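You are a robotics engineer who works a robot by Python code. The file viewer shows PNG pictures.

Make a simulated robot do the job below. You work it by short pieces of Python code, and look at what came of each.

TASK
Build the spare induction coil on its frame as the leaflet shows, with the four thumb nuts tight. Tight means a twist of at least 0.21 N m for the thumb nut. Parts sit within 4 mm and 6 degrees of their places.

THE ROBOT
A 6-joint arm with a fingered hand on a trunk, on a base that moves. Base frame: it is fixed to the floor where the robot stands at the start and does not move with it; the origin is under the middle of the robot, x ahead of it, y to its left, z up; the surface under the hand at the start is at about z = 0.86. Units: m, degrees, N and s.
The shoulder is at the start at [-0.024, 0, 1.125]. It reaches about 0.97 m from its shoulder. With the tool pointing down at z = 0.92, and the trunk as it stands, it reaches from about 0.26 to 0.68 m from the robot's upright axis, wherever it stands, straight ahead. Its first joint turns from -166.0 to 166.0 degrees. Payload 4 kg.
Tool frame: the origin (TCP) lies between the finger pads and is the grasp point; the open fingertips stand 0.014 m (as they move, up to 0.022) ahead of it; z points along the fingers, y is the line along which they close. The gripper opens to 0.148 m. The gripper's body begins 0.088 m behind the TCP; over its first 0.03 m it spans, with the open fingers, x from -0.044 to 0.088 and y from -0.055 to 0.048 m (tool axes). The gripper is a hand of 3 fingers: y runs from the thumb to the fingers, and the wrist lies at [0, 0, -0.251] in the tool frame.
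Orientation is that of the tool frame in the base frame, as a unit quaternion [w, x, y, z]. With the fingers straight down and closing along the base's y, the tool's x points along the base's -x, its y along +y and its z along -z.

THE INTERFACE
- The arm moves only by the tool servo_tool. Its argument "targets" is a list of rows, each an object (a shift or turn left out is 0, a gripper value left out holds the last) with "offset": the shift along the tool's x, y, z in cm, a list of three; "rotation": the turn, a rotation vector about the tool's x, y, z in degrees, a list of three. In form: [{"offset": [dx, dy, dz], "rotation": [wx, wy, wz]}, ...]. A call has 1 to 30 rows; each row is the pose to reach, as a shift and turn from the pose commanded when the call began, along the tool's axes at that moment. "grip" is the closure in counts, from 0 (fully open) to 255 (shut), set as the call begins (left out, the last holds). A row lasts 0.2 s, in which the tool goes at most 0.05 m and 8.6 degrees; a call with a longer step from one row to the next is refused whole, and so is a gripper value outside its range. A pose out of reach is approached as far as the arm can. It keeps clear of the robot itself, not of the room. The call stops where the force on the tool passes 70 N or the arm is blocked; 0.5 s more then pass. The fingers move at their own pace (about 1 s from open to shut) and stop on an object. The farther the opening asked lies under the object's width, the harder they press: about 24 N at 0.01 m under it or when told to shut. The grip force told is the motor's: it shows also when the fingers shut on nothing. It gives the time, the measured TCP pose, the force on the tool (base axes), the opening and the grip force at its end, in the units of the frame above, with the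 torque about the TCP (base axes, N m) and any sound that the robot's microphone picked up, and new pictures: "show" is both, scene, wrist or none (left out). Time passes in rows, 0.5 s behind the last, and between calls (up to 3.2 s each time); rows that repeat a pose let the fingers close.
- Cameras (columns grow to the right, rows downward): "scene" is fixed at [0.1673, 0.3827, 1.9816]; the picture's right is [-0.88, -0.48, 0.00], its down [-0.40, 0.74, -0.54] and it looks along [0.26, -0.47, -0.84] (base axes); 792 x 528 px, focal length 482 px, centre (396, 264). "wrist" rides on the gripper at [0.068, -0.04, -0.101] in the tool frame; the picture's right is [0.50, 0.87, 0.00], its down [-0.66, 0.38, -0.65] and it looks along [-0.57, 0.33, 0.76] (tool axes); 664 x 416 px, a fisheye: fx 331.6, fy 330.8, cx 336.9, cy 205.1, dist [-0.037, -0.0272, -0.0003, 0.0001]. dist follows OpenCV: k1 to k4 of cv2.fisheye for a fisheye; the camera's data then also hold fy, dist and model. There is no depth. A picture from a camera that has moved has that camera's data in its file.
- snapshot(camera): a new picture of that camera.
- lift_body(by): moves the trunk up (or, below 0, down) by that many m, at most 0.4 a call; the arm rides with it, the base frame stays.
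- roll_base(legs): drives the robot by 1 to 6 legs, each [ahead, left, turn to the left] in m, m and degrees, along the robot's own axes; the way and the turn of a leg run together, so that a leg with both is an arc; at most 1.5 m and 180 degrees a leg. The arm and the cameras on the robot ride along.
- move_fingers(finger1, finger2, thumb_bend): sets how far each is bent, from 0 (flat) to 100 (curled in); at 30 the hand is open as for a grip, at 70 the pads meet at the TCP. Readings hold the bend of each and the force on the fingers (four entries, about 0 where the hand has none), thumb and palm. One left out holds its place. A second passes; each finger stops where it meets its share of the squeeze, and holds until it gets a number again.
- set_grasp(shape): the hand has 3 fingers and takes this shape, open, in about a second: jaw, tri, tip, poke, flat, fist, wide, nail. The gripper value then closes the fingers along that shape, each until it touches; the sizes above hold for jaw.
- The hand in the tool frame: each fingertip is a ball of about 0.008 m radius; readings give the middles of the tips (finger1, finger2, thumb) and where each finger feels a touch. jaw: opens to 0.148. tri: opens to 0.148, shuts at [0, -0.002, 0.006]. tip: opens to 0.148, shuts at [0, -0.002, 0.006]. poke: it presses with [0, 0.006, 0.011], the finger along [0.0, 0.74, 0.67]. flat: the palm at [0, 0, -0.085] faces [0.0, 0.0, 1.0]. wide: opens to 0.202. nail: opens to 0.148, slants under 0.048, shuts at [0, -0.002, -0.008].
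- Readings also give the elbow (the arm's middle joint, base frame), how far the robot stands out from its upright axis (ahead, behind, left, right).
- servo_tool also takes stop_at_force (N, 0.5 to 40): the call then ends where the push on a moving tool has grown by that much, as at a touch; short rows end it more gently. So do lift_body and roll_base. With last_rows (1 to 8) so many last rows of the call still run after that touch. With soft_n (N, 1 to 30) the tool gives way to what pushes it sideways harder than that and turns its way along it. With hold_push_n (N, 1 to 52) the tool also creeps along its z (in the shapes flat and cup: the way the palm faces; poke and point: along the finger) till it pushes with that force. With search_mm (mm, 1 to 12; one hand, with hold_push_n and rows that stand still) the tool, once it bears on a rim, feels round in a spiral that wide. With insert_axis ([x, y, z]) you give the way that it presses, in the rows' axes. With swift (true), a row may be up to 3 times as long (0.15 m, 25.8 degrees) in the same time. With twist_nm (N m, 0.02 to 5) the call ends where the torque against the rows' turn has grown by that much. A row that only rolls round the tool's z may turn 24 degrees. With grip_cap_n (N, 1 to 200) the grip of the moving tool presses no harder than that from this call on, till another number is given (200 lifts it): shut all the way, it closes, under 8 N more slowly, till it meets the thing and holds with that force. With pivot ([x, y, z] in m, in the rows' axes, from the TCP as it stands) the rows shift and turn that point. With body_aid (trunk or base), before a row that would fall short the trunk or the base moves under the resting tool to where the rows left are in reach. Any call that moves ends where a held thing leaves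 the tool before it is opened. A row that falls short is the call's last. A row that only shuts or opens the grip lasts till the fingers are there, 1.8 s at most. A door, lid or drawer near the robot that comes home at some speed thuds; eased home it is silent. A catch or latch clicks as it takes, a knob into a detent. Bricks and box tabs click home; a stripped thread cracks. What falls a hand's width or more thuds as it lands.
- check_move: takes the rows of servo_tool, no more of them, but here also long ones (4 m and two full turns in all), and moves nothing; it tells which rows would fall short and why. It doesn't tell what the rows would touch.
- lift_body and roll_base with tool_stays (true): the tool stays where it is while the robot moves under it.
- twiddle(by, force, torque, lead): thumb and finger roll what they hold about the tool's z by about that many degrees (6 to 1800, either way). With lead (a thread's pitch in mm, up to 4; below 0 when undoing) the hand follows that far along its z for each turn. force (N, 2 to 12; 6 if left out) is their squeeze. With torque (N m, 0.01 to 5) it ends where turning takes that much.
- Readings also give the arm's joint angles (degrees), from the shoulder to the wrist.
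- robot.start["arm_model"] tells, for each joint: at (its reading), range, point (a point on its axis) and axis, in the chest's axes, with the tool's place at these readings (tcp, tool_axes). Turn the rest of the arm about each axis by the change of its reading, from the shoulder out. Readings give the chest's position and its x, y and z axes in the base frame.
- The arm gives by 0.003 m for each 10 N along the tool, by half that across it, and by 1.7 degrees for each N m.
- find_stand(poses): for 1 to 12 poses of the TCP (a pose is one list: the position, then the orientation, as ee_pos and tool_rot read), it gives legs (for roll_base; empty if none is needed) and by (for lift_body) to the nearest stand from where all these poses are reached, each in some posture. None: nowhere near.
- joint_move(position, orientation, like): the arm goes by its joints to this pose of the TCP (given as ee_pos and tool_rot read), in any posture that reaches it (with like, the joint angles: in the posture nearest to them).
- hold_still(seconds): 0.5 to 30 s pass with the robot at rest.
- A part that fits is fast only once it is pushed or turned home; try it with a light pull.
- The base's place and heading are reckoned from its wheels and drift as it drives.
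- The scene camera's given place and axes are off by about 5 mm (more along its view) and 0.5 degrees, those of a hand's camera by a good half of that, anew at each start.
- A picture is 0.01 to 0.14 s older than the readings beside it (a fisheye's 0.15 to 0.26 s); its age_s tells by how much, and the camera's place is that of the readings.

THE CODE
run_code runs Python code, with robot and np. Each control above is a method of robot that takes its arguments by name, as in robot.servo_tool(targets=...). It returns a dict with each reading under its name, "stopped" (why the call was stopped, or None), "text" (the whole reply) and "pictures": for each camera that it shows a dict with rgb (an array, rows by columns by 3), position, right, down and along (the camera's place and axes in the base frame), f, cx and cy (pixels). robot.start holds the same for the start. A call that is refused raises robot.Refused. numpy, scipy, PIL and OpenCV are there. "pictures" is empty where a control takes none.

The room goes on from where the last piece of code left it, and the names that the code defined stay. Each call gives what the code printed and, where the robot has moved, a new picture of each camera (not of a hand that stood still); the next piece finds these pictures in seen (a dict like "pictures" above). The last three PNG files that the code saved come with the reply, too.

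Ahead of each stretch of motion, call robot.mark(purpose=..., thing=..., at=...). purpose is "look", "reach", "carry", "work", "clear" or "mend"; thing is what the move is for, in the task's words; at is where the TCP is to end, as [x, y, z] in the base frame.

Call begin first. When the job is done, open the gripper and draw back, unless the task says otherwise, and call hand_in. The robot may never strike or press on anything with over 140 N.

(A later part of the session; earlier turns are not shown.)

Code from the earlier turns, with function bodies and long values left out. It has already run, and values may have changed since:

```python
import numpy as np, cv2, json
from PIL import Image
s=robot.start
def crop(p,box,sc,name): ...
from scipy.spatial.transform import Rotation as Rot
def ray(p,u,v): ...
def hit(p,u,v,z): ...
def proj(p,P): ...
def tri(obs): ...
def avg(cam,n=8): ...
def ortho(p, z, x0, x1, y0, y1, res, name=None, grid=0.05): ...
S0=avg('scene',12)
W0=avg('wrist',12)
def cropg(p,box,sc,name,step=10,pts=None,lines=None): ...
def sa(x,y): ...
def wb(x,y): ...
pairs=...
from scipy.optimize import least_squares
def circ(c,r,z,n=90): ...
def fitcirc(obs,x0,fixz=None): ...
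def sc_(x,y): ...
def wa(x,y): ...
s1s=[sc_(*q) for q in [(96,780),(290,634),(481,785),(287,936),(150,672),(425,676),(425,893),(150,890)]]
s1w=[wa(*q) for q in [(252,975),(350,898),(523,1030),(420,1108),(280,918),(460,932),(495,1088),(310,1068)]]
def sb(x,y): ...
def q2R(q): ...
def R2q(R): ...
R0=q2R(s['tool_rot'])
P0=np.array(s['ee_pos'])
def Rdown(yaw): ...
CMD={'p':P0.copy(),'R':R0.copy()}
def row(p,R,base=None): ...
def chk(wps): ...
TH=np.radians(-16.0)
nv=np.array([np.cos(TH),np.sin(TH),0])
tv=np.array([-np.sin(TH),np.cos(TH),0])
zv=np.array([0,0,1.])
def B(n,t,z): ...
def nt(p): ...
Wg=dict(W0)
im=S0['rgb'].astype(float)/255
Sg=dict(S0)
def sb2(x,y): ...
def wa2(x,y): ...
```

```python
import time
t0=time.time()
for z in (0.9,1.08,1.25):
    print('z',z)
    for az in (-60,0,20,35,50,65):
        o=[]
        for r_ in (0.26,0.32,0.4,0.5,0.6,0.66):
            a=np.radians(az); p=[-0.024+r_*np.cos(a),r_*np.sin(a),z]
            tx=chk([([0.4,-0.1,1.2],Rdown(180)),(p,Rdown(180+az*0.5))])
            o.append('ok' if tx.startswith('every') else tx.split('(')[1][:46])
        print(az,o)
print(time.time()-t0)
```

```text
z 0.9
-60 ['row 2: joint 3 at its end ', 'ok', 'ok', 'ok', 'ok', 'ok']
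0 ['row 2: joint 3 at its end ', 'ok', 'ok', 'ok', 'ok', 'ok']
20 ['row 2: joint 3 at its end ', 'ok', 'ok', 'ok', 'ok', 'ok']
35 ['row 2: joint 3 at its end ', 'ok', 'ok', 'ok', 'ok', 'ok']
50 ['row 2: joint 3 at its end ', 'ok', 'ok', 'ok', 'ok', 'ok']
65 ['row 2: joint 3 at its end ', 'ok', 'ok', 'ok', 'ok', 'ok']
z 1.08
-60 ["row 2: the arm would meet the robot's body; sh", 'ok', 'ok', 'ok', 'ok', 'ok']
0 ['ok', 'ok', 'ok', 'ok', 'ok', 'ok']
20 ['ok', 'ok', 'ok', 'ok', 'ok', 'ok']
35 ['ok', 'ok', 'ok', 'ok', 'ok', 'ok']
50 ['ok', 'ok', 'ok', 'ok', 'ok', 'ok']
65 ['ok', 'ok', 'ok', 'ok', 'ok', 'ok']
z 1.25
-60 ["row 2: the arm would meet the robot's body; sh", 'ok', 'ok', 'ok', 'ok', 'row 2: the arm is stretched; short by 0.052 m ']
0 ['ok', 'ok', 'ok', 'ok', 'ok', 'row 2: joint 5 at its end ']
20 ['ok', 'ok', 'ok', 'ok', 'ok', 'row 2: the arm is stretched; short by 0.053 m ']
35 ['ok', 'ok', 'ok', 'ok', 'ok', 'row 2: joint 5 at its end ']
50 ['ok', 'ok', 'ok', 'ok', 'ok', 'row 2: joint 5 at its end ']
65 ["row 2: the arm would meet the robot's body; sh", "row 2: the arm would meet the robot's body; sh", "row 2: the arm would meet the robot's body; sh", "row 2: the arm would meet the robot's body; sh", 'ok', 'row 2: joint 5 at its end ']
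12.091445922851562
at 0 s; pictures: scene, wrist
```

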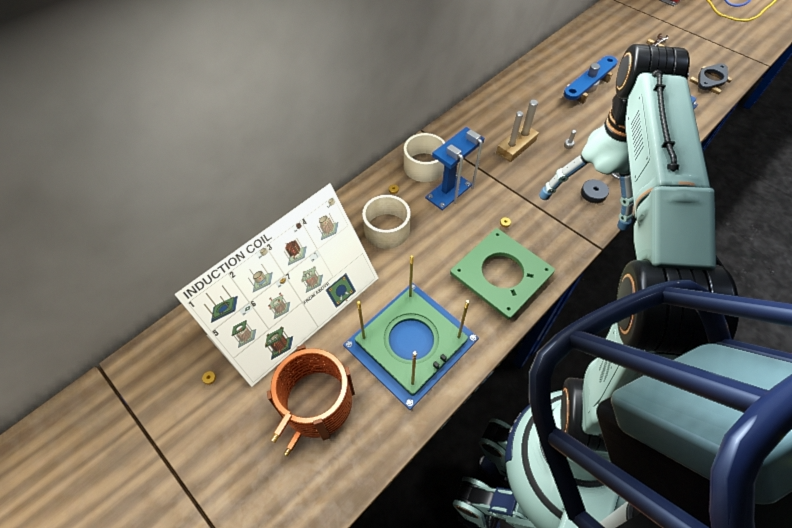

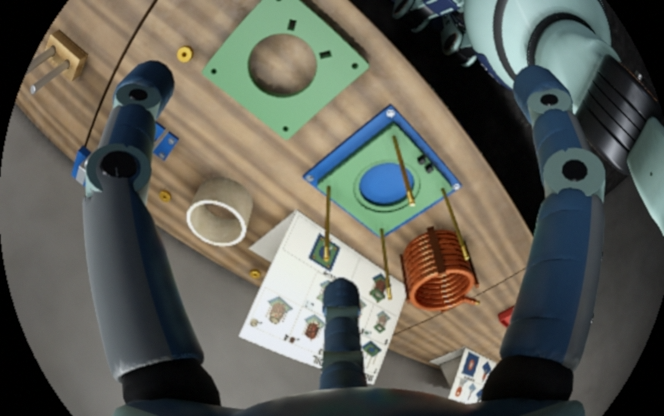

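```python
from scipy.spatial.transform import Slerp
ST={}
LOG=[]
def upd(r):
    if 'ee_pos' in r:
        ST.update({k:v for k,v in r.items() if k not in('pictures',)})
        CMD['p']=np.array(r['ee_pos'],float); CMD['R']=q2R(r['tool_rot'])
    return r
def yawof(R): return float(np.degrees(np.arctan2(R[1,0],R[0,0])))%360
def rep(r,more=()):
    R=q2R(r['tool_rot'])
    print('t=%.1f'%r['time'],'stop:',r.get('stopped'),'p',r['ee_pos'],'yaw %.1f'%yawof(R),'z',np.round(R[:,2],3),'F',r['ft_force'],'T',r['torque'],'w',r['width'],'ff',r['finger_force'],'fingers',r.get('finger forces'),'q',r['joint angles'])
    for k in r:
        if k not in ('stopped','text','time','ee_pos','tool_rot','ft_force','torque','width','finger_force','shape','bend','finger forces','fingertips','joint angles','elbow','trunk travel left (down, up)','robot x, y, heading','stands out','chest position','chest axes','pictures') or k in more: print('  ',k,':',r[k])
def plan(wps,v=0.045,w=8.0,blend=0.05,ramp=True,start=None):
    """rows through waypoints (p,R) with rounded corners"""
    b=start or CMD
    Ps=[b['p']]+[np.asarray(p,float) for p,_ in wps]; Rs=[b['R']]+[R for _,R in wps]
    L=[max(np.linalg.norm(Ps[i+1]-Ps[i])/v,np.degrees(Rot.from_matrix(Rs[i].T@Rs[i+1]).magnitude())/w,1e-3) for i in range(len(wps))]
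    S=np.r_[0,np.cumsum(L)]; sl=Slerp(S,Rot.from_matrix(np.array(Rs)))
    def lin(s_): return np.array([np.interp(s_,S,[p[k] for p in Ps]) for k in range(3)])
    def pos(s_):
        for i in range(1,len(S)-1):
            h=min(blend/v,L[i-1]/2,L[i]/2)
            if abs(s_-S[i])<h:
                u=(s_-S[i]+h)/(2*h); return (1-u)**2*lin(S[i]-h)+2*u*(1-u)*Ps[i]+u*u*lin(S[i]+h)
        return lin(s_)
    T=S[-1]
    if ramp and T>1.5:
        n=int(np.ceil(T+1.0)); ws=np.ones(n); ws[0]=0.55; ws[-1]=0.45
    else:
        n=max(1,int(np.ceil(T))); ws=np.ones(n)
    ss=np.cumsum(ws)/ws.sum()*T
    return [(pos(min(x,T)),sl(min(x,T)).as_matrix()) for x in ss]
def go(wps,v=0.045,w=8.0,blend=0.05,hold=0,quiet=False,**kw):
    poses=plan(wps,v,w,blend); poses+= [poses[-1]]*hold
    r=None
    while poses:
        n=len(poses) if len(poses)<=30 else min(30,(len(poses)+1)//2)
        rows=[row(p,R) for p,R in poses[:n]]; poses=poses[n:]
        r=upd(robot.servo_tool(targets=rows,**kw))
        if r.get('stopped'): break
    if not quiet: rep(r)
    return r
def chkpath(wps):
    return robot.check_move(targets=[row(p,R) for p,R in wps])['text'].split('\n')[0]
VIEWS={}
def look(name,n=6,scene=False):
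    p=avg('wrist',n); p['tp']=CMD['p'].copy(); p['tR']=CMD['R'].copy(); p['tips']=np.array(ST['fingertips']); VIEWS[name]=p
    if scene: VIEWS[name+'_s']=avg('scene',n)
    return p
W0['tp']=P0;W0['tR']=R0;W0['tips']=np.array(s['fingertips']);VIEWS['w0']=W0
robot.mark(purpose='reach',thing='first sleeve',at=[0.595,-0.34,0.91])
r=upd(robot.roll_base(legs=[[0.012,-0.216,0]])); print(r['text'])
W1=look('w1',scene=True)
```

```text
time: 2.6
ee_pos: [0.1592, -0.5304, 1.3024]
tool_rot: [0.0, 0.0, 1.0, 0.0]
ft_force: [0.0, 0.0, 0.7]
torque: [0.04, -0.02, -0.02]
width: 0.1483
finger_force: 0.1
shape: jaw
bend: [30.0, 30.0, 30.0]
finger forces: [0.0, 0.1, 0.1, 0.1, 0.0, 0.0]
fingertips: [[0.0715, 0.0416, 0.0058], [-0.0708, 0.0408, 0.0061], [0.0002, -0.0818, 0.0053]]
joint angles: [70.5, -7.0, 0.0, 91.5, 7.2, 92.9, -160.0]
elbow: [0.0349, -0.2069, 1.4978]
trunk travel left (down, up): [-0.275, 0.042]
robot x, y, heading: [0.0134, -0.2168, 0.2]
stands out: [0.26, 0.278, 0.358, 0.404]
chest position: [-0.0417, -0.2158, 1.1284]
chest axes: [[0.9912, 0.0008, -0.1321], [-0.0009, 1.0, -0.0005], [0.1321, 0.0006, 0.9912]]
at 3 s; pictures: scene, wrist
```

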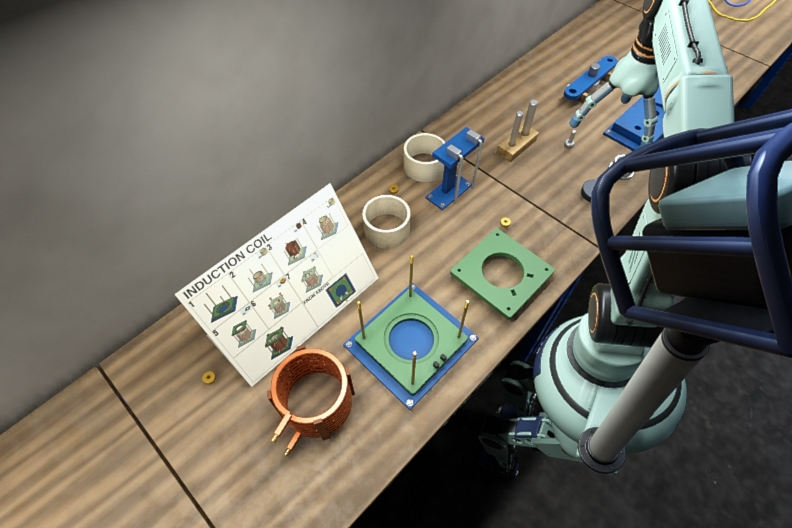

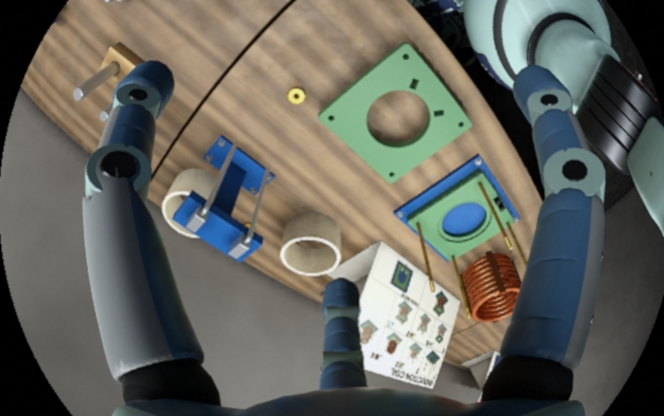

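```python
cropg(W1,(150,120,360,290),6,'a.png')
cropg(W1,(280,30,540,330),4,'b.png')
def rect(p,name,W=1400,H=1000):
    TL=np.array([0.7932,0.1782,1.1245]);TR=np.array([0.6778,-0.2256,1.1245]);BR=np.array([0.5366,-0.1872,0.863])
    u,v=np.meshgrid(np.linspace(-0.02,1.02,W),np.linspace(-0.02,1.02,H))
    P=TL+u[...,None]*(TR-TL)+v[...,None]*(BR-TR); uv=proj(p,P).astype(np.float32)
    im=cv2.remap(p['rgb'],uv[...,0],uv[...,1],cv2.INTER_LANCZOS4); Image.fromarray(im).save(name); return im
rect(W1,'c.png');
```

```text
at 3 s; pictures: a.png, b.png, c.png
```

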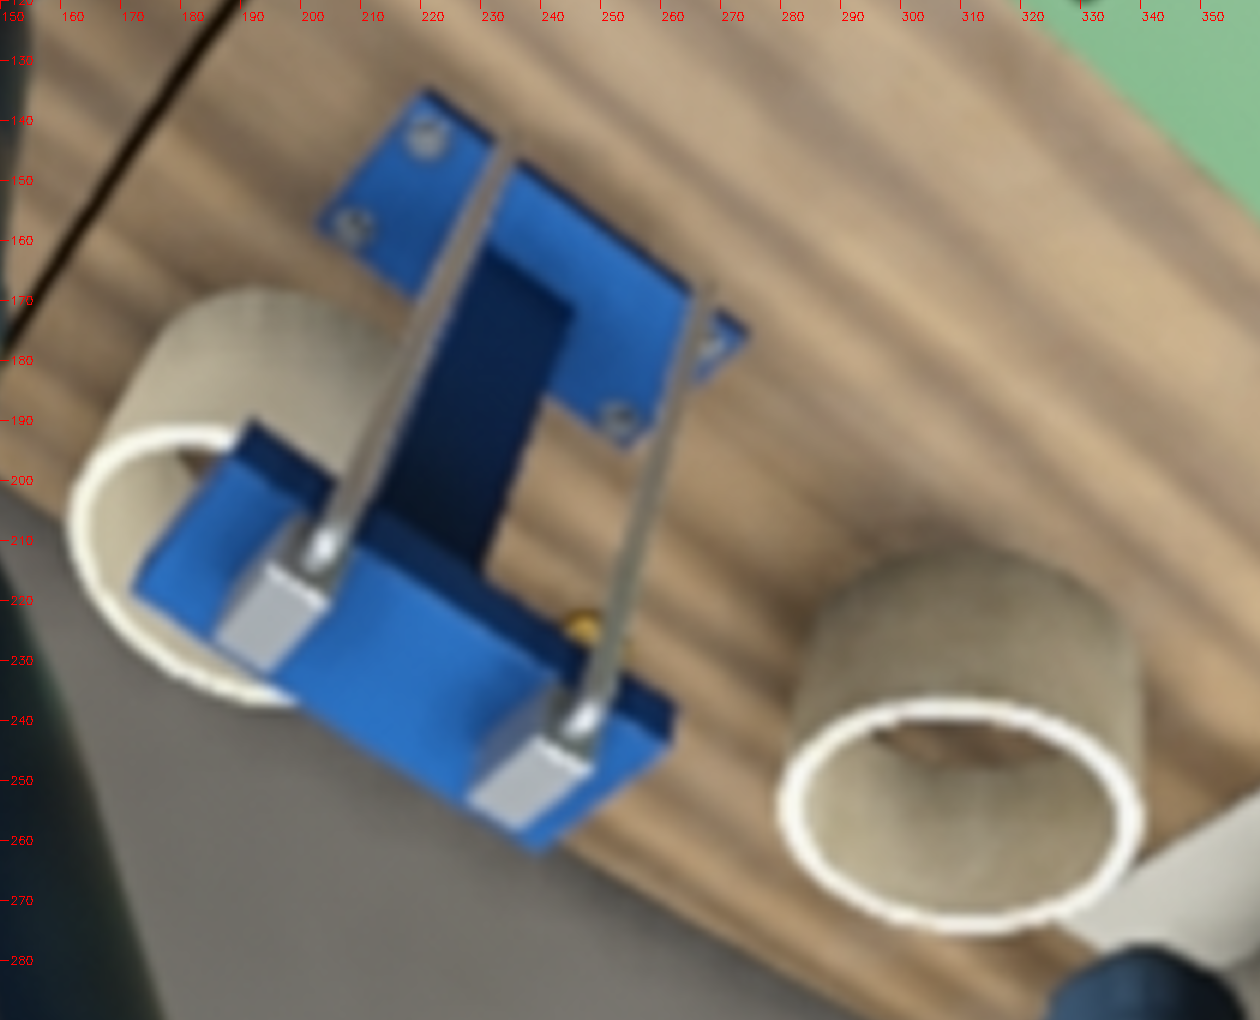

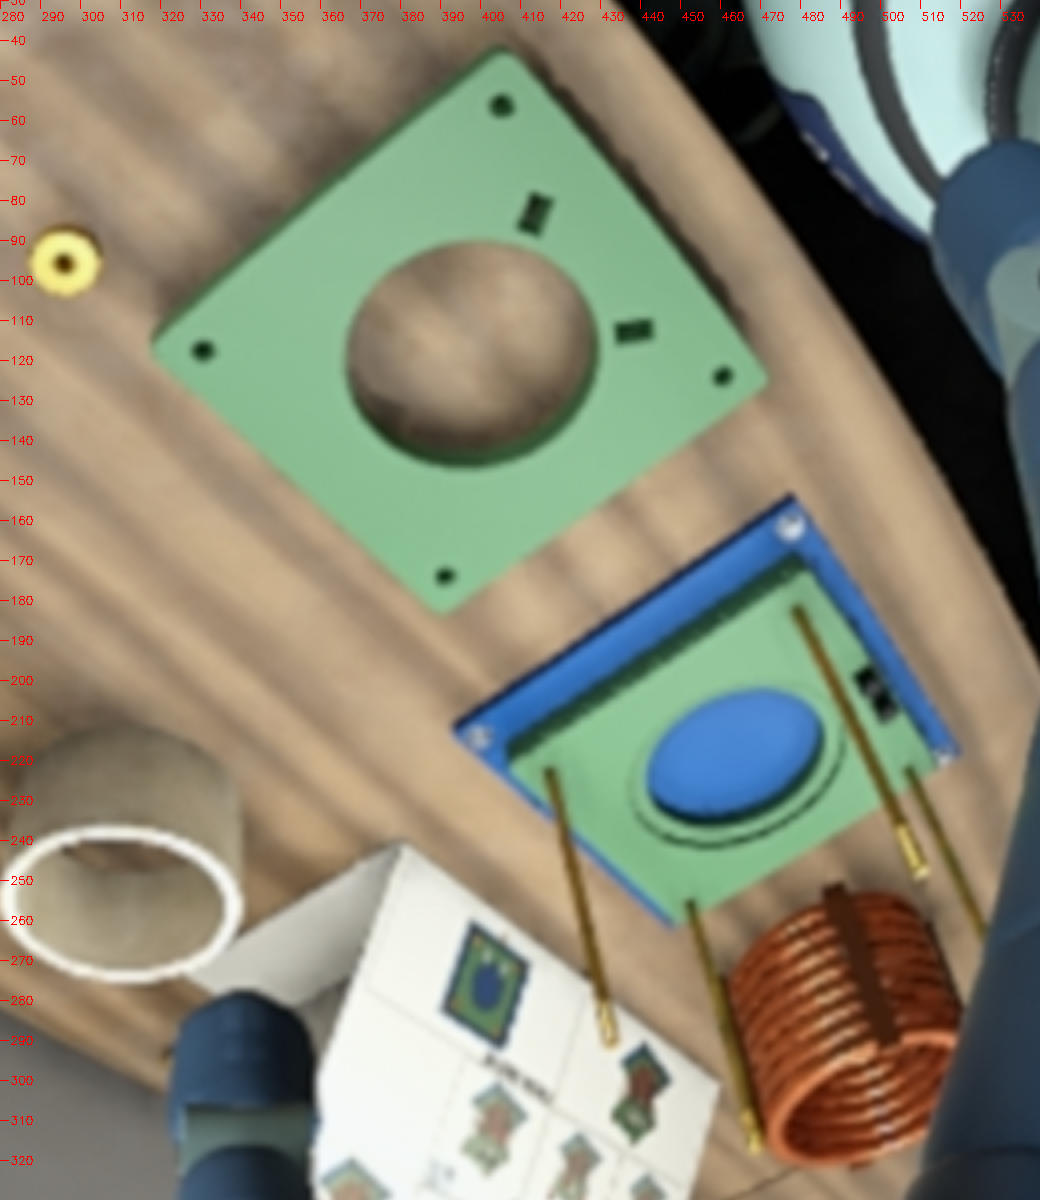

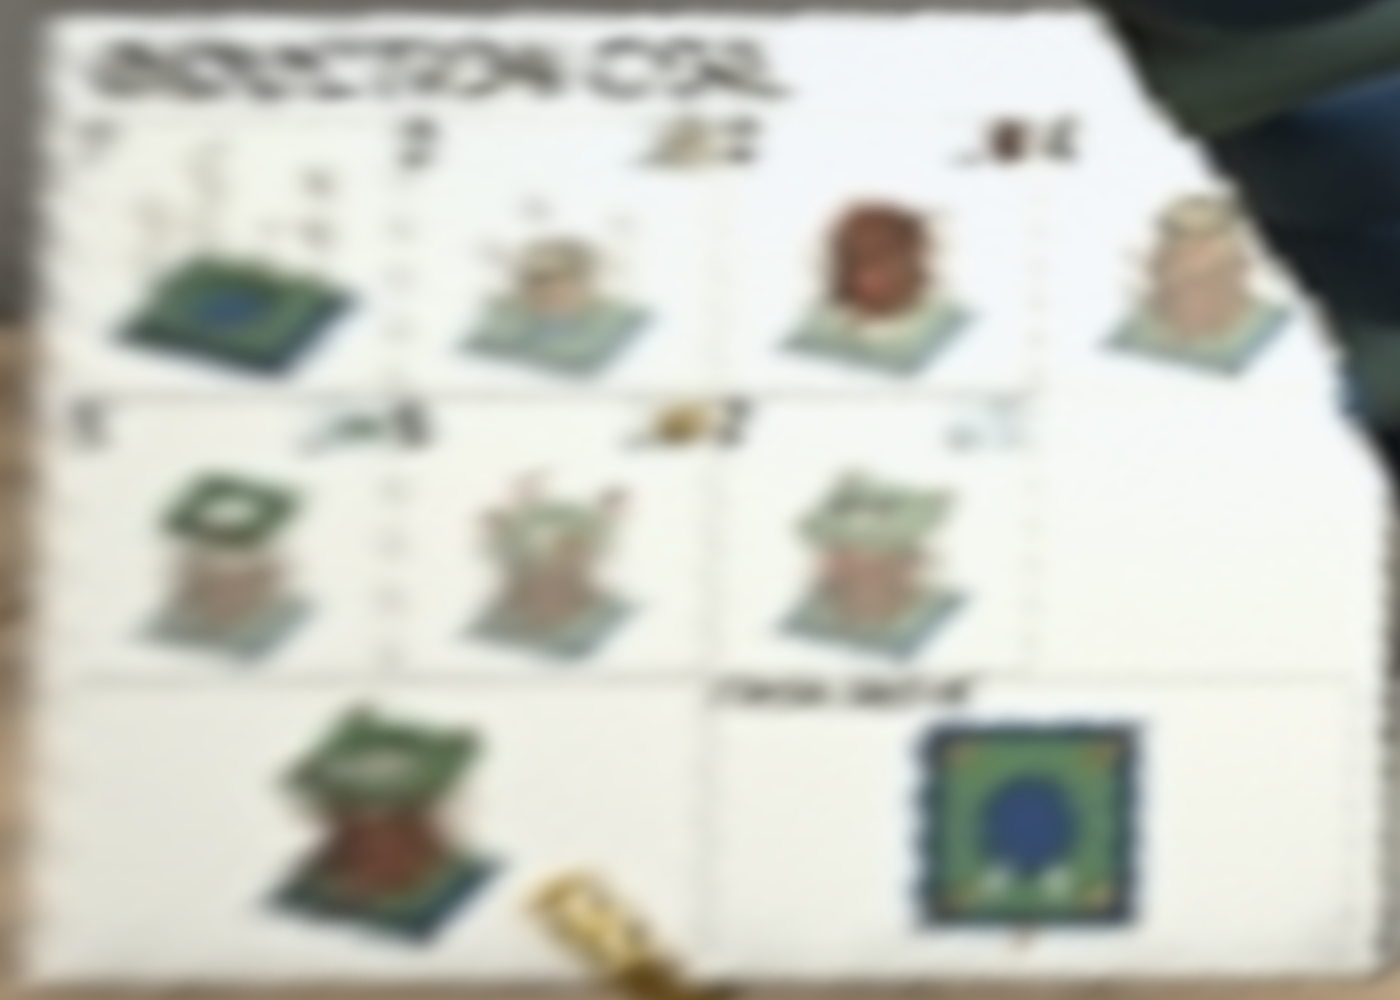

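```python
wps=[([0.44,-0.27,1.15],Rdown(212))]
print(chkpath(wps))
r=go(wps)
W2=look('w2',scene=True)
cropg(W2,(0,0,664,416),2,'a.png',step=50)
rect(W2,'c.png');
```

```text
every row is in reach
t=5.3 stop: None p [0.4397, -0.2688, 1.1506] yaw 212.0 z [-0.002  0.001 -1.   ] F [0.4, 0.7, 0.3] T [0.03, -0.04, -0.01] w 0.1483 ff 0.0 fingers [0.1, 0.0, 0.0, 0.0, 0.0, 0.1] q [7.5, 4.7, 0.0, 97.4, 1.2, 70.4, -129.8]
   joints allow a turn about the tool's z of : [300.0, -40.0]
at 5 s; pictures: scene, wrist, a.png, c.png
```

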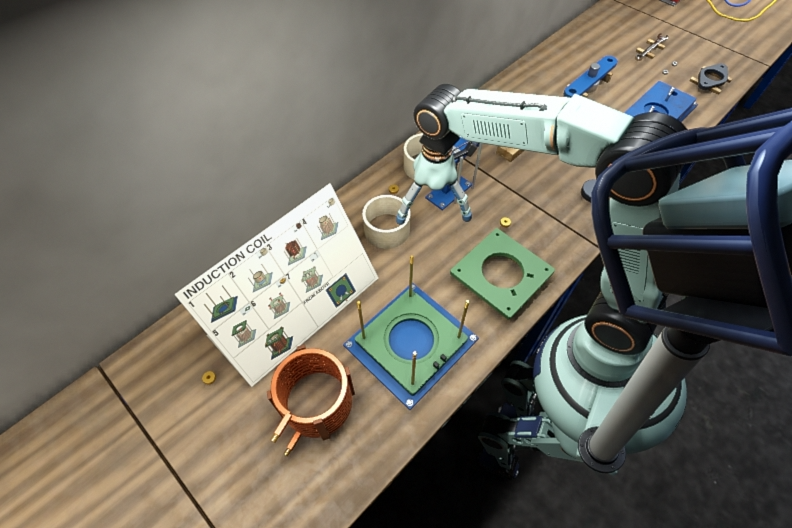

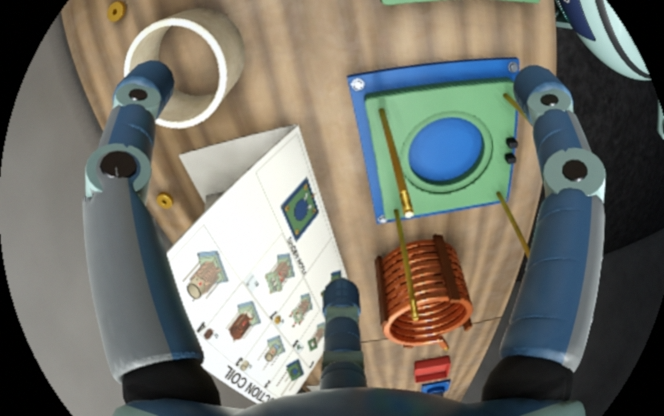

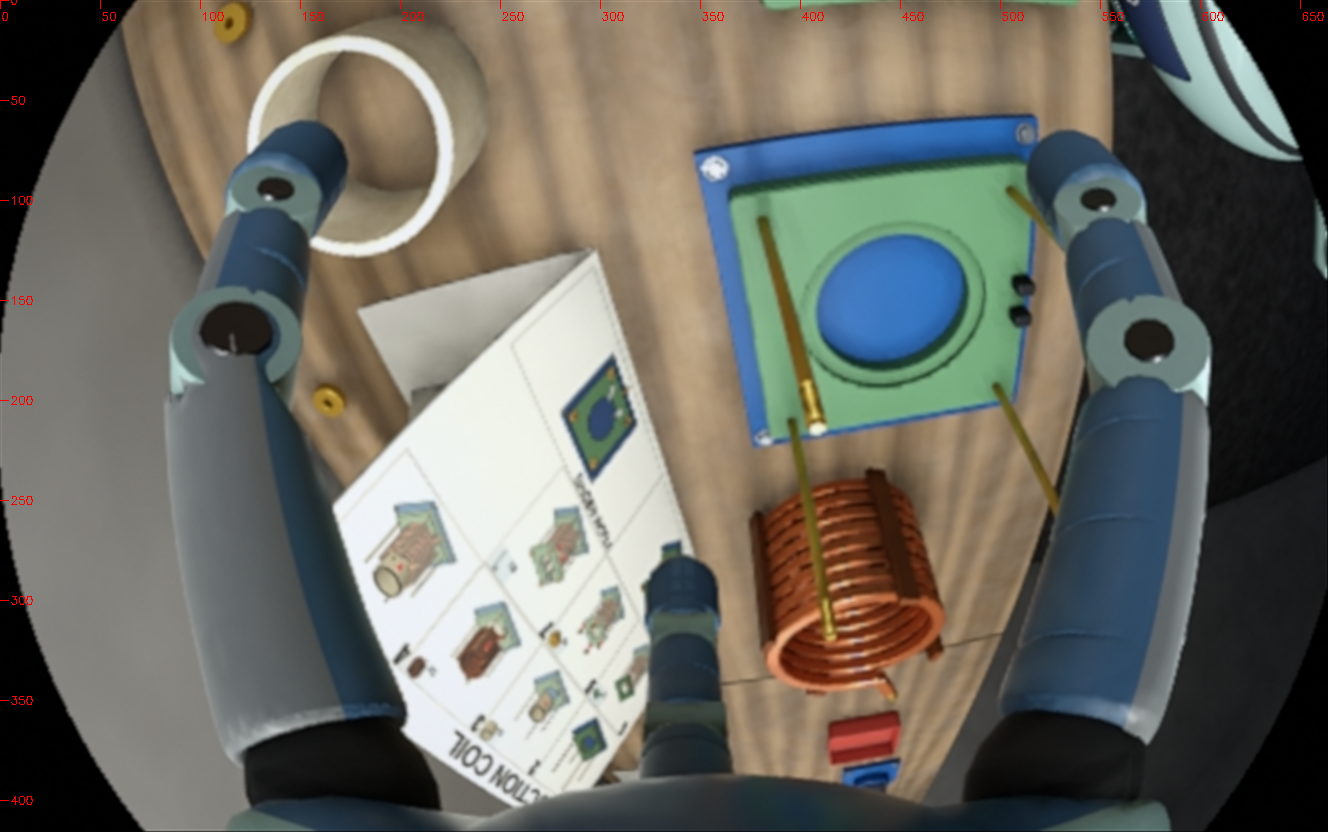

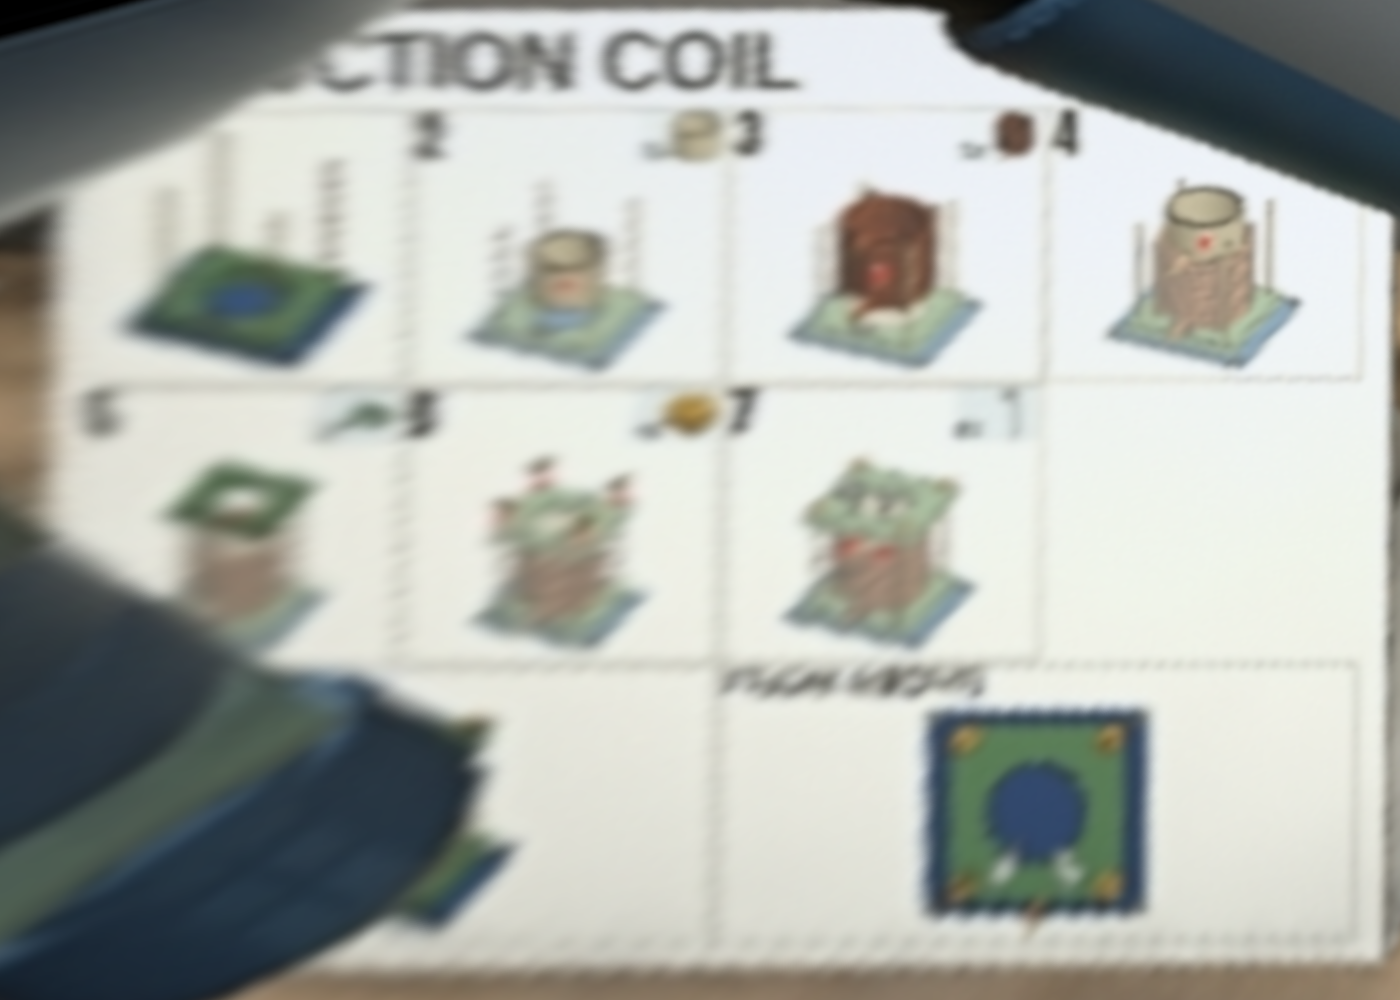

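```python
cropg(W2,(340,50,540,240),6,'a.png')
cropg(W2,(100,0,310,220),5.5,'b.png')
cropg(W2,(360,220,500,360),8,'c.png')
```

```text
at 5 s; pictures: a.png, b.png, c.png
```

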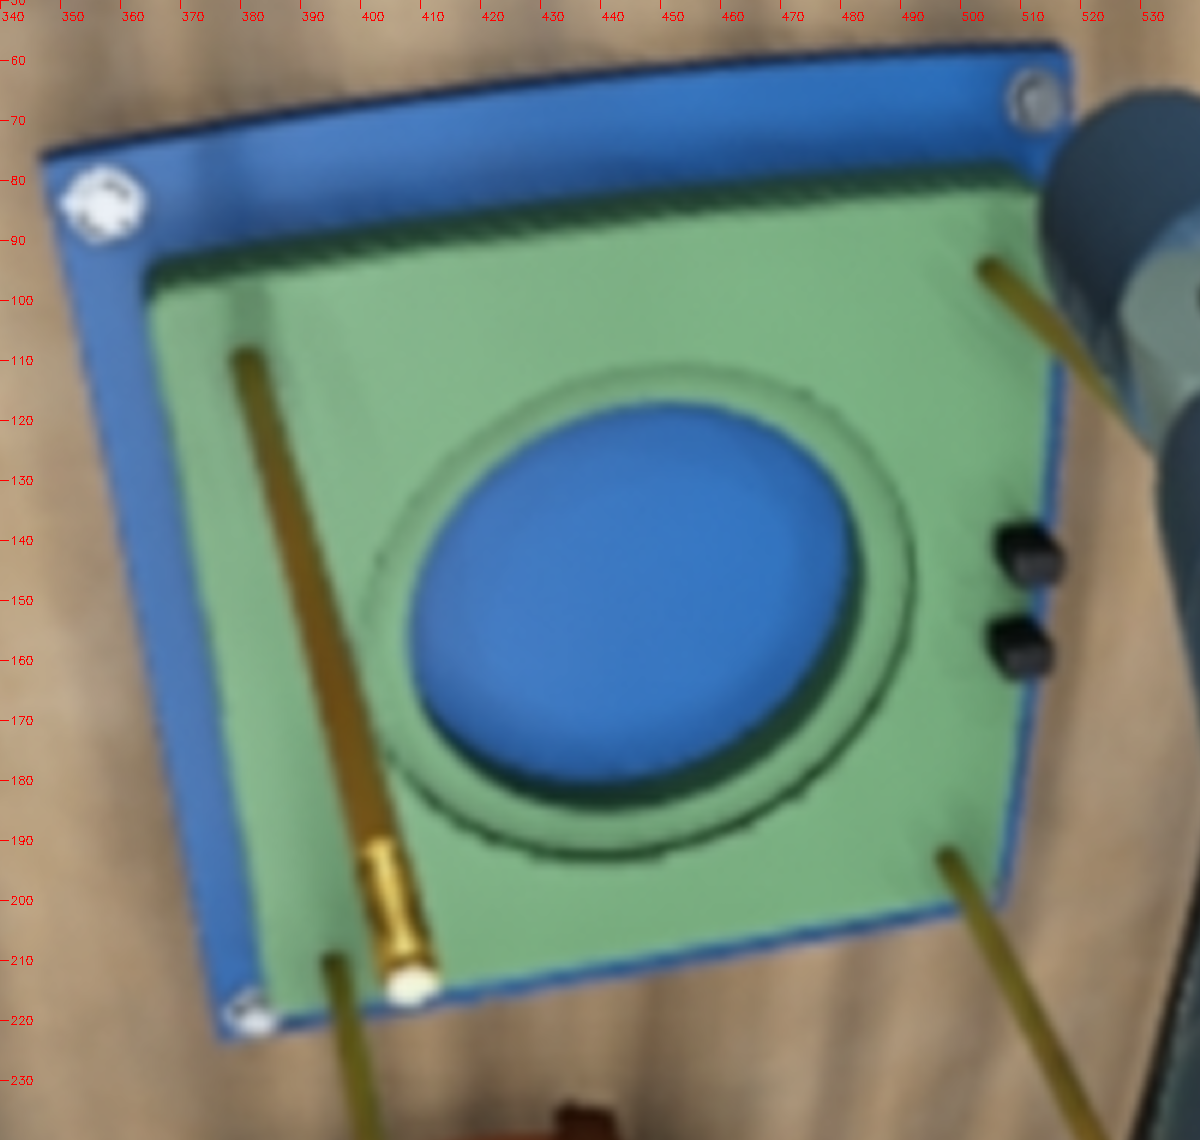

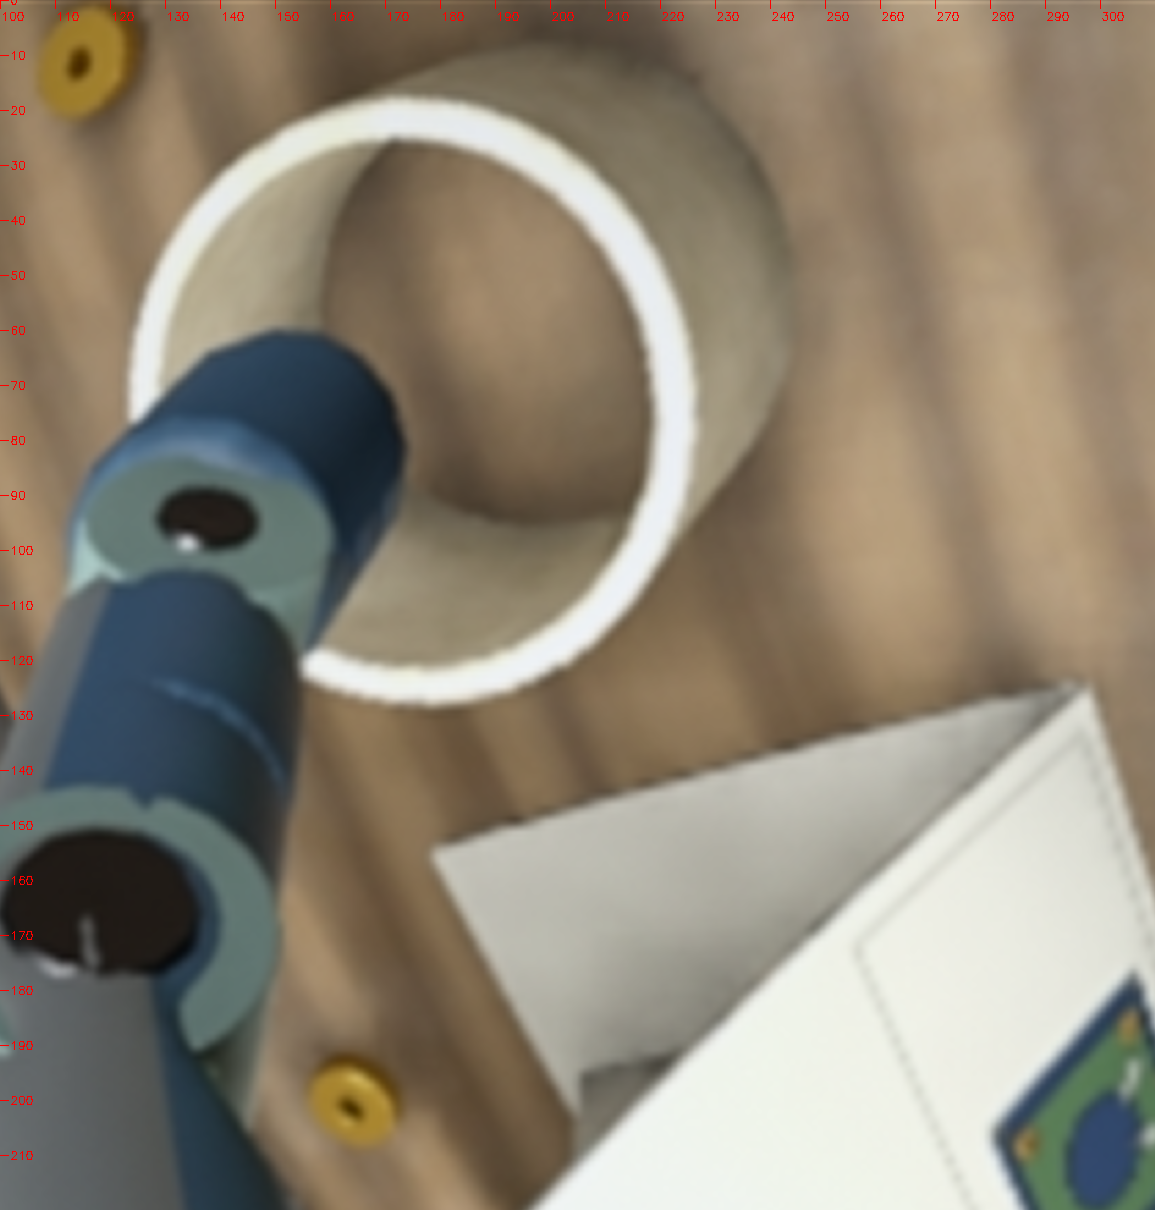

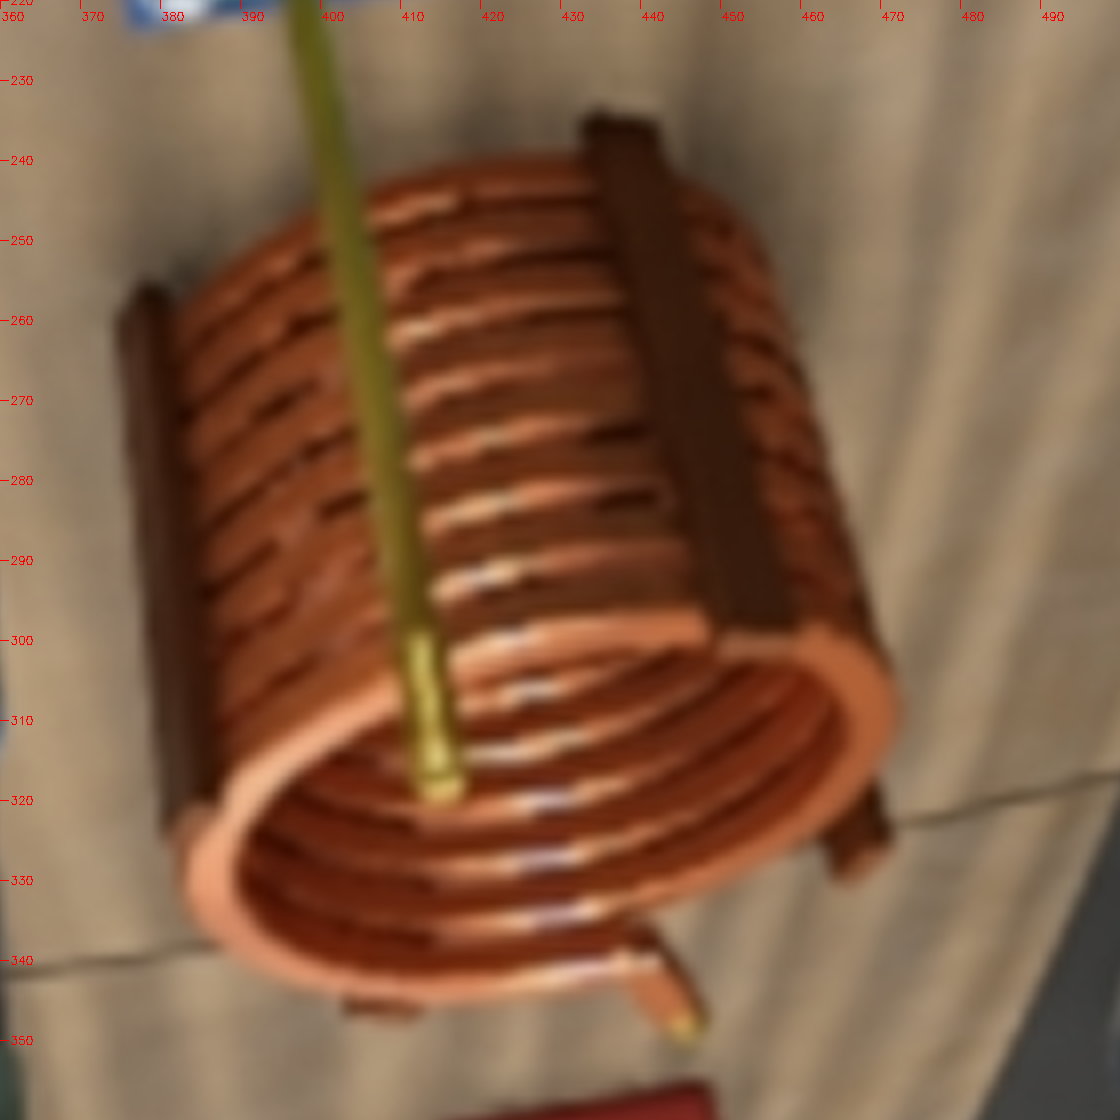

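```python
VIEWS['s']=S0
OBS={}; CIR={}
def ob(n,v,uv): OBS.setdefault(n,{})[v]=tuple(uv)
for k,(a,b) in pairs.items():
    if k in('blueFR','blueFL','lead_top'): continue
    ob(k,'s',a); ob(k,'w0',b)
ob('screwBL','s',sa(467,519)); ob('plateFR','s',sb(954,576)); ob('nutA','s',sb(586,144)); ob('nutA','w0',wa(242,244)); ob('nutB','s',sc_(346,582)); ob('nutB','w0',wa(154,885)); ob('nutC','w0',wa(560,1233))
ob('plateBL','s',sb(168,583)); ob('plateBR','s',sb(513,262)); ob('plateFL','s',sb(614,929)); ob('plateBL','w0',wa(698,578)); ob('plateBR','w0',wa(376,319)); ob('plateFL','w0',wa(1009,295))
f1=lambda x,y:(280+x/4,30+y/4)
for k,q in dict(nutA=(65,263),plateBR=(203,351),plateFR=(502,106),plateFL=(723,376),plateBL=(445,576),screwFR=(791,526),screwBR=(480,737),rodFR_bot=(798,611),rodFR_top=(922,874),rodBR_bot=(549,772),rodBR_top=(610,1041),rodBL_bot=(691,905),rodFL_bot=(909,771),rodBL_top=(755,1147)).items(): ob(k,'w1',f1(*q))
f2=lambda x,y:(340+x/6,50+y/6)
for k,q in dict(screwBR=(104,205),screwFR=(1036,101),screwBL=(254,1015),rodBR_bot=(246,360),rodBR_top=(411,987),rodFR_bot=(990,268),rodFL_bot=(947,857),rodBL_bot=(334,963),pegR=(1040,568),pegL=(1029,661)).items(): ob(k,'w2',f2(*q))
f3=lambda x,y:(100+x/5.5,y/5.5)
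ob('nutB','w2',f3(80,63)); ob('nutC','w2',f3(351,1108)); ob('rodBL_top','w2',(360+441/8,220+793/8))
def cob(n,v,pts): CIR.setdefault(n,{})[v]=[tuple(q) for q in pts]
cob('s1o','s',s1s); cob('s1o','w0',s1w); cob('s1o','w2',[f3(*q) for q in [(128,385),(400,95),(698,410),(430,706),(220,180),(600,180),(620,612)]])
f4=lambda x,y:(150+x/6,120+y/6)
cob('s1o','w1',[f4(*q) for q in [(777,805),(945,697),(1145,820),(970,935)]])
cob('hole','s',[sa(*q) for q in [(667,492),(780,390),(893,492),(780,598)]]); cob('hole','w0',[wb(*q) for q in [(345,478),(470,579),(620,465),(495,362)]])
cob('hole','w2',[f2(*q) for q in [(408,630),(665,400),(866,570),(605,812),(500,460),(800,730)]]); cob('hole','w1',[f1(*q) for q in [(646,780),(760,688),(824,735),(712,822)]])
def camR(p): return np.stack([p['right'],p['down'],p['along']],1)
def adj(p,d,g=None):
    q=dict(p); U,_,Vt=np.linalg.svd(camR(p)); R=U@Vt
    pos=p['position']+R@d[:3]; R=R@Rot.from_rotvec(d[3:]).as_matrix()
    if g is not None:
        G=Rot.from_rotvec(g[3:]).as_matrix(); c=np.array([0,-0.2,1.0]); pos=G@(pos-c)+c+g[:3]; R=G@R
    q['position']=pos; q['right'],q['down'],q['along']=R.T; return q
GROUP={'w0':0}   # views taken at another stand than the reference one
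CAL={}
RODS=['FR','FL','BL','BR']; RS={'FR':(-1,-1),'FL':(-1,1),'BL':(1,1),'BR':(1,-1)}
def ba(extra=None,verbose=True):
    views=sorted({v for o in OBS.values() for v in o}|{v for o in CIR.values() for v in o}); wv=[v for v in views if v!='s']
    groups=sorted(set(GROUP.get(v) for v in wv)-{None})
    pts=[k for k in OBS if len(OBS[k])>=2 and not k.startswith('rod')]; cs=list(CIR)
    x0=[np.zeros(12),np.zeros(6*len(wv)),np.zeros(3*len(groups)),[0.372,-0.0645,np.radians(-16),0.082,0.886,1.073]]
    x0+=[tri([(VIEWS[v],*uv) for v,uv in OBS[k].items()])[0] for k in pts]
    x0+=[CIR0[k] for k in cs]; x0=np.concatenate(x0)
    def unpack(x):
        i=12; cams={'s':adj(S0,x[6:12])}; pv=x[i:i+6*len(wv)].reshape(-1,6); i+=6*len(wv); gs=x[i:i+3*len(groups)].reshape(-1,3); i+=3*len(groups)
        for v,e in zip(wv,pv):
            g=None
            if v in GROUP: a=gs[groups.index(GROUP[v])]; g=np.array([a[0],a[1],0,0,0,a[2]])
            cams[v]=adj(VIEWS[v],x[:6]+e,g)
        fr=x[i:i+6]; i+=6; P={}
        c,s_=np.cos(fr[2]),np.sin(fr[2])
        for k,(a,b) in RS.items():
            xy=fr[:2]+fr[3]*np.array([c*a-s_*b,s_*a+c*b]); P['rod%s_bot'%k]=np.r_[xy,fr[4]]; P['rod%s_top'%k]=np.r_[xy,fr[5]]
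        for k in pts: P[k]=x[i:i+3]; i+=3
        C={}
        for k in cs: C[k]=x[i:i+4]; i+=4
        return cams,pv,gs,fr,P,C
    def f(x,det=False):
        cams,pv,gs,fr,P,C=unpack(x); o=[x[:3]/0.003,x[3:6]/np.radians(0.3),x[6:9]/0.006,x[9:12]/np.radians(0.5),(pv[:,:3]/0.0004).ravel(),(pv[:,3:]/np.radians(0.08)).ravel(),(gs/[0.008,0.008,0.01]).ravel()]; D={}
        for k in P:
            for v,uv in OBS.get(k,{}).items():
                e=proj(cams[v],P[k])-uv; o.append(e/0.4); D[k,v]=np.round(e,1)
        for k in cs:
            for v,L in CIR[k].items():
                e=[]
                for uv in L:
                    h=hit(cams[v],*uv,C[k][3]); d=h[:2]-C[k][:2]; d=d/np.linalg.norm(d); q=np.r_[C[k][:2]+d*C[k][2],C[k][3]]
                    u0=proj(cams[v],q); tt=proj(cams[v],q+1e-3*np.array([-d[1],d[0],0]))-u0; tt/=np.linalg.norm(tt); e.append(tt[0]*(uv[1]-u0[1])-tt[1]*(uv[0]-u0[0]))
                o.append(np.array(e)/0.5); D[k,v]=np.round(e,1)
        if 'hole' in C: o.append((C['hole'][:2]-fr[:2])/0.0002)
        if extra: o+=extra(cams,P,C,fr,x)
        return D if det else np.concatenate([np.ravel(a) for a in o])
    r=least_squares(f,x0,loss='soft_l1',x_scale='jac'); cams,pv,gs,fr,P,C=unpack(r.x)
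    cov=np.linalg.pinv(r.jac.T@r.jac); sd=np.sqrt(np.diag(cov))
    CAL.update(d=r.x[:6],ds=r.x[6:12],cams=cams,fr=fr,P=P,C=C,gs=gs,groups=groups)
    i=12+6*len(wv)+3*len(groups)
    print('cost',round(r.cost,1),'n',len(r.fun),'wrist d mm',np.round(r.x[:3]*1e3,1),'+-',np.round(sd[:3]*1e3,1),'deg',np.round(np.degrees(r.x[3:6]),2),'scene',np.round(r.x[6:9]*1e3,1),np.round(np.degrees(r.x[9:12]),2),'stand',np.round(gs,4))
    print('frame',np.round(fr,4),'deg %.2f'%np.degrees(fr[2]),'+-',np.round(sd[i:i+6]*1e3,1))
    if verbose:
        for k in pts: print(k,np.round(P[k],4))
        for k in cs: print(k,np.round(C[k],4))
    print({k:v.tolist() for k,v in f(r.x,True).items() if np.abs(v).max()>0.9})
CIR0={'s1o':[.595,-.34,.066,.939],'hole':[.372,-.064,.056,.882]}
ba()
```

```text
cost 32.8 n 212 wrist d mm [-0.7  0.9  0.9] +- [2.6 2.8 2.7] deg [-0.11 -0.23 -0.01] scene [-1.  -2.6  1.1] [ 0.19 -0.26  0.18] stand [[-0.0008 -0.      0.0003]]
frame [ 0.379  -0.066  -0.278   0.0825  0.8872  1.0728] deg -15.93 +- [2.3 2.2 4.  0.3 3.7 3.2]
screwFR [ 0.2473 -0.1474  0.8676]
screwFL [0.3102 0.0732 0.868 ]
screwBR [ 0.448  -0.2051  0.8686]
pegR [ 0.2865 -0.0533  0.9012]
pegL [ 0.294  -0.0288  0.9015]
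plateBL [ 0.3573 -0.2981  0.8909]
plateBR [ 0.312  -0.4562  0.8913]
plateFL [ 0.1986 -0.253   0.8912]
nutA [ 0.3113 -0.5251  0.8738]
nutB [ 0.6586 -0.483   0.8724]
screwBL [0.5115 0.0161 0.8678]
plateFR [ 0.1536 -0.4107  0.8919]
nutC [ 0.8152 -0.1914  0.8694]
s1o [ 0.6041 -0.3437  0.0669  0.937 ]
hole [ 0.3789 -0.066   0.0559  0.8799]
{('rodBL_top', 'w1'): [0.4, 1.4], ('rodBR_top', 'w1'): [0.4, 1.6], ('s1o', 'w2'): [-0.3, 0.2, 0.1, -0.2, -0.9, -0.4, -1.1], ('hole', 'w1'): [0.1, 0.0, -0.3, -1.6]}
at 5 s; pictures: none, as the robot has not moved
```

```python
robot.mark(purpose='reach',thing='first sleeve',at=[0.604,-0.344,0.917])
wps=[([0.604,-0.3437,1.0],Rdown(133.5))]
print(chkpath(wps))
r=go(wps,grip=160); print(r['fingertips'],r['bend'])
W3=look('w3',scene=True)
def cal(p): return adj(p,CAL['d'])
cropg(cal(W3),(0,0,664,416),2,'a.png',step=50,lines=[circ(CAL['C']['s1o'],0.0669,0.937)],pts=[CMD['p']+CMD['R']@t for t in np.array(r['fingertips'])])
```

```text
every row is in reach
t=7.9 stop: None p [0.6017, -0.3438, 1.0028] yaw 133.3 z [-0.001  0.003 -1.   ] F [0.2, -0.1, 0.7] T [-0.02, 0.0, -0.02] w 0.0561 ff 0.0 fingers [0.0, 0.0, 0.0, 0.0, 0.0, 0.0] q [12.2, 38.5, 0.0, 68.1, 2.0, 65.9, -56.2]
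   joints allow a turn about the tool's z of : [220.0, -110.0]
[[0.0303, 0.0172, 0.0062], [-0.03, 0.0176, 0.0052], [-0.0001, -0.0349, 0.0052]] [55.0, 55.0, 55.0]
at 8 s; pictures: scene, wrist, a.png
```

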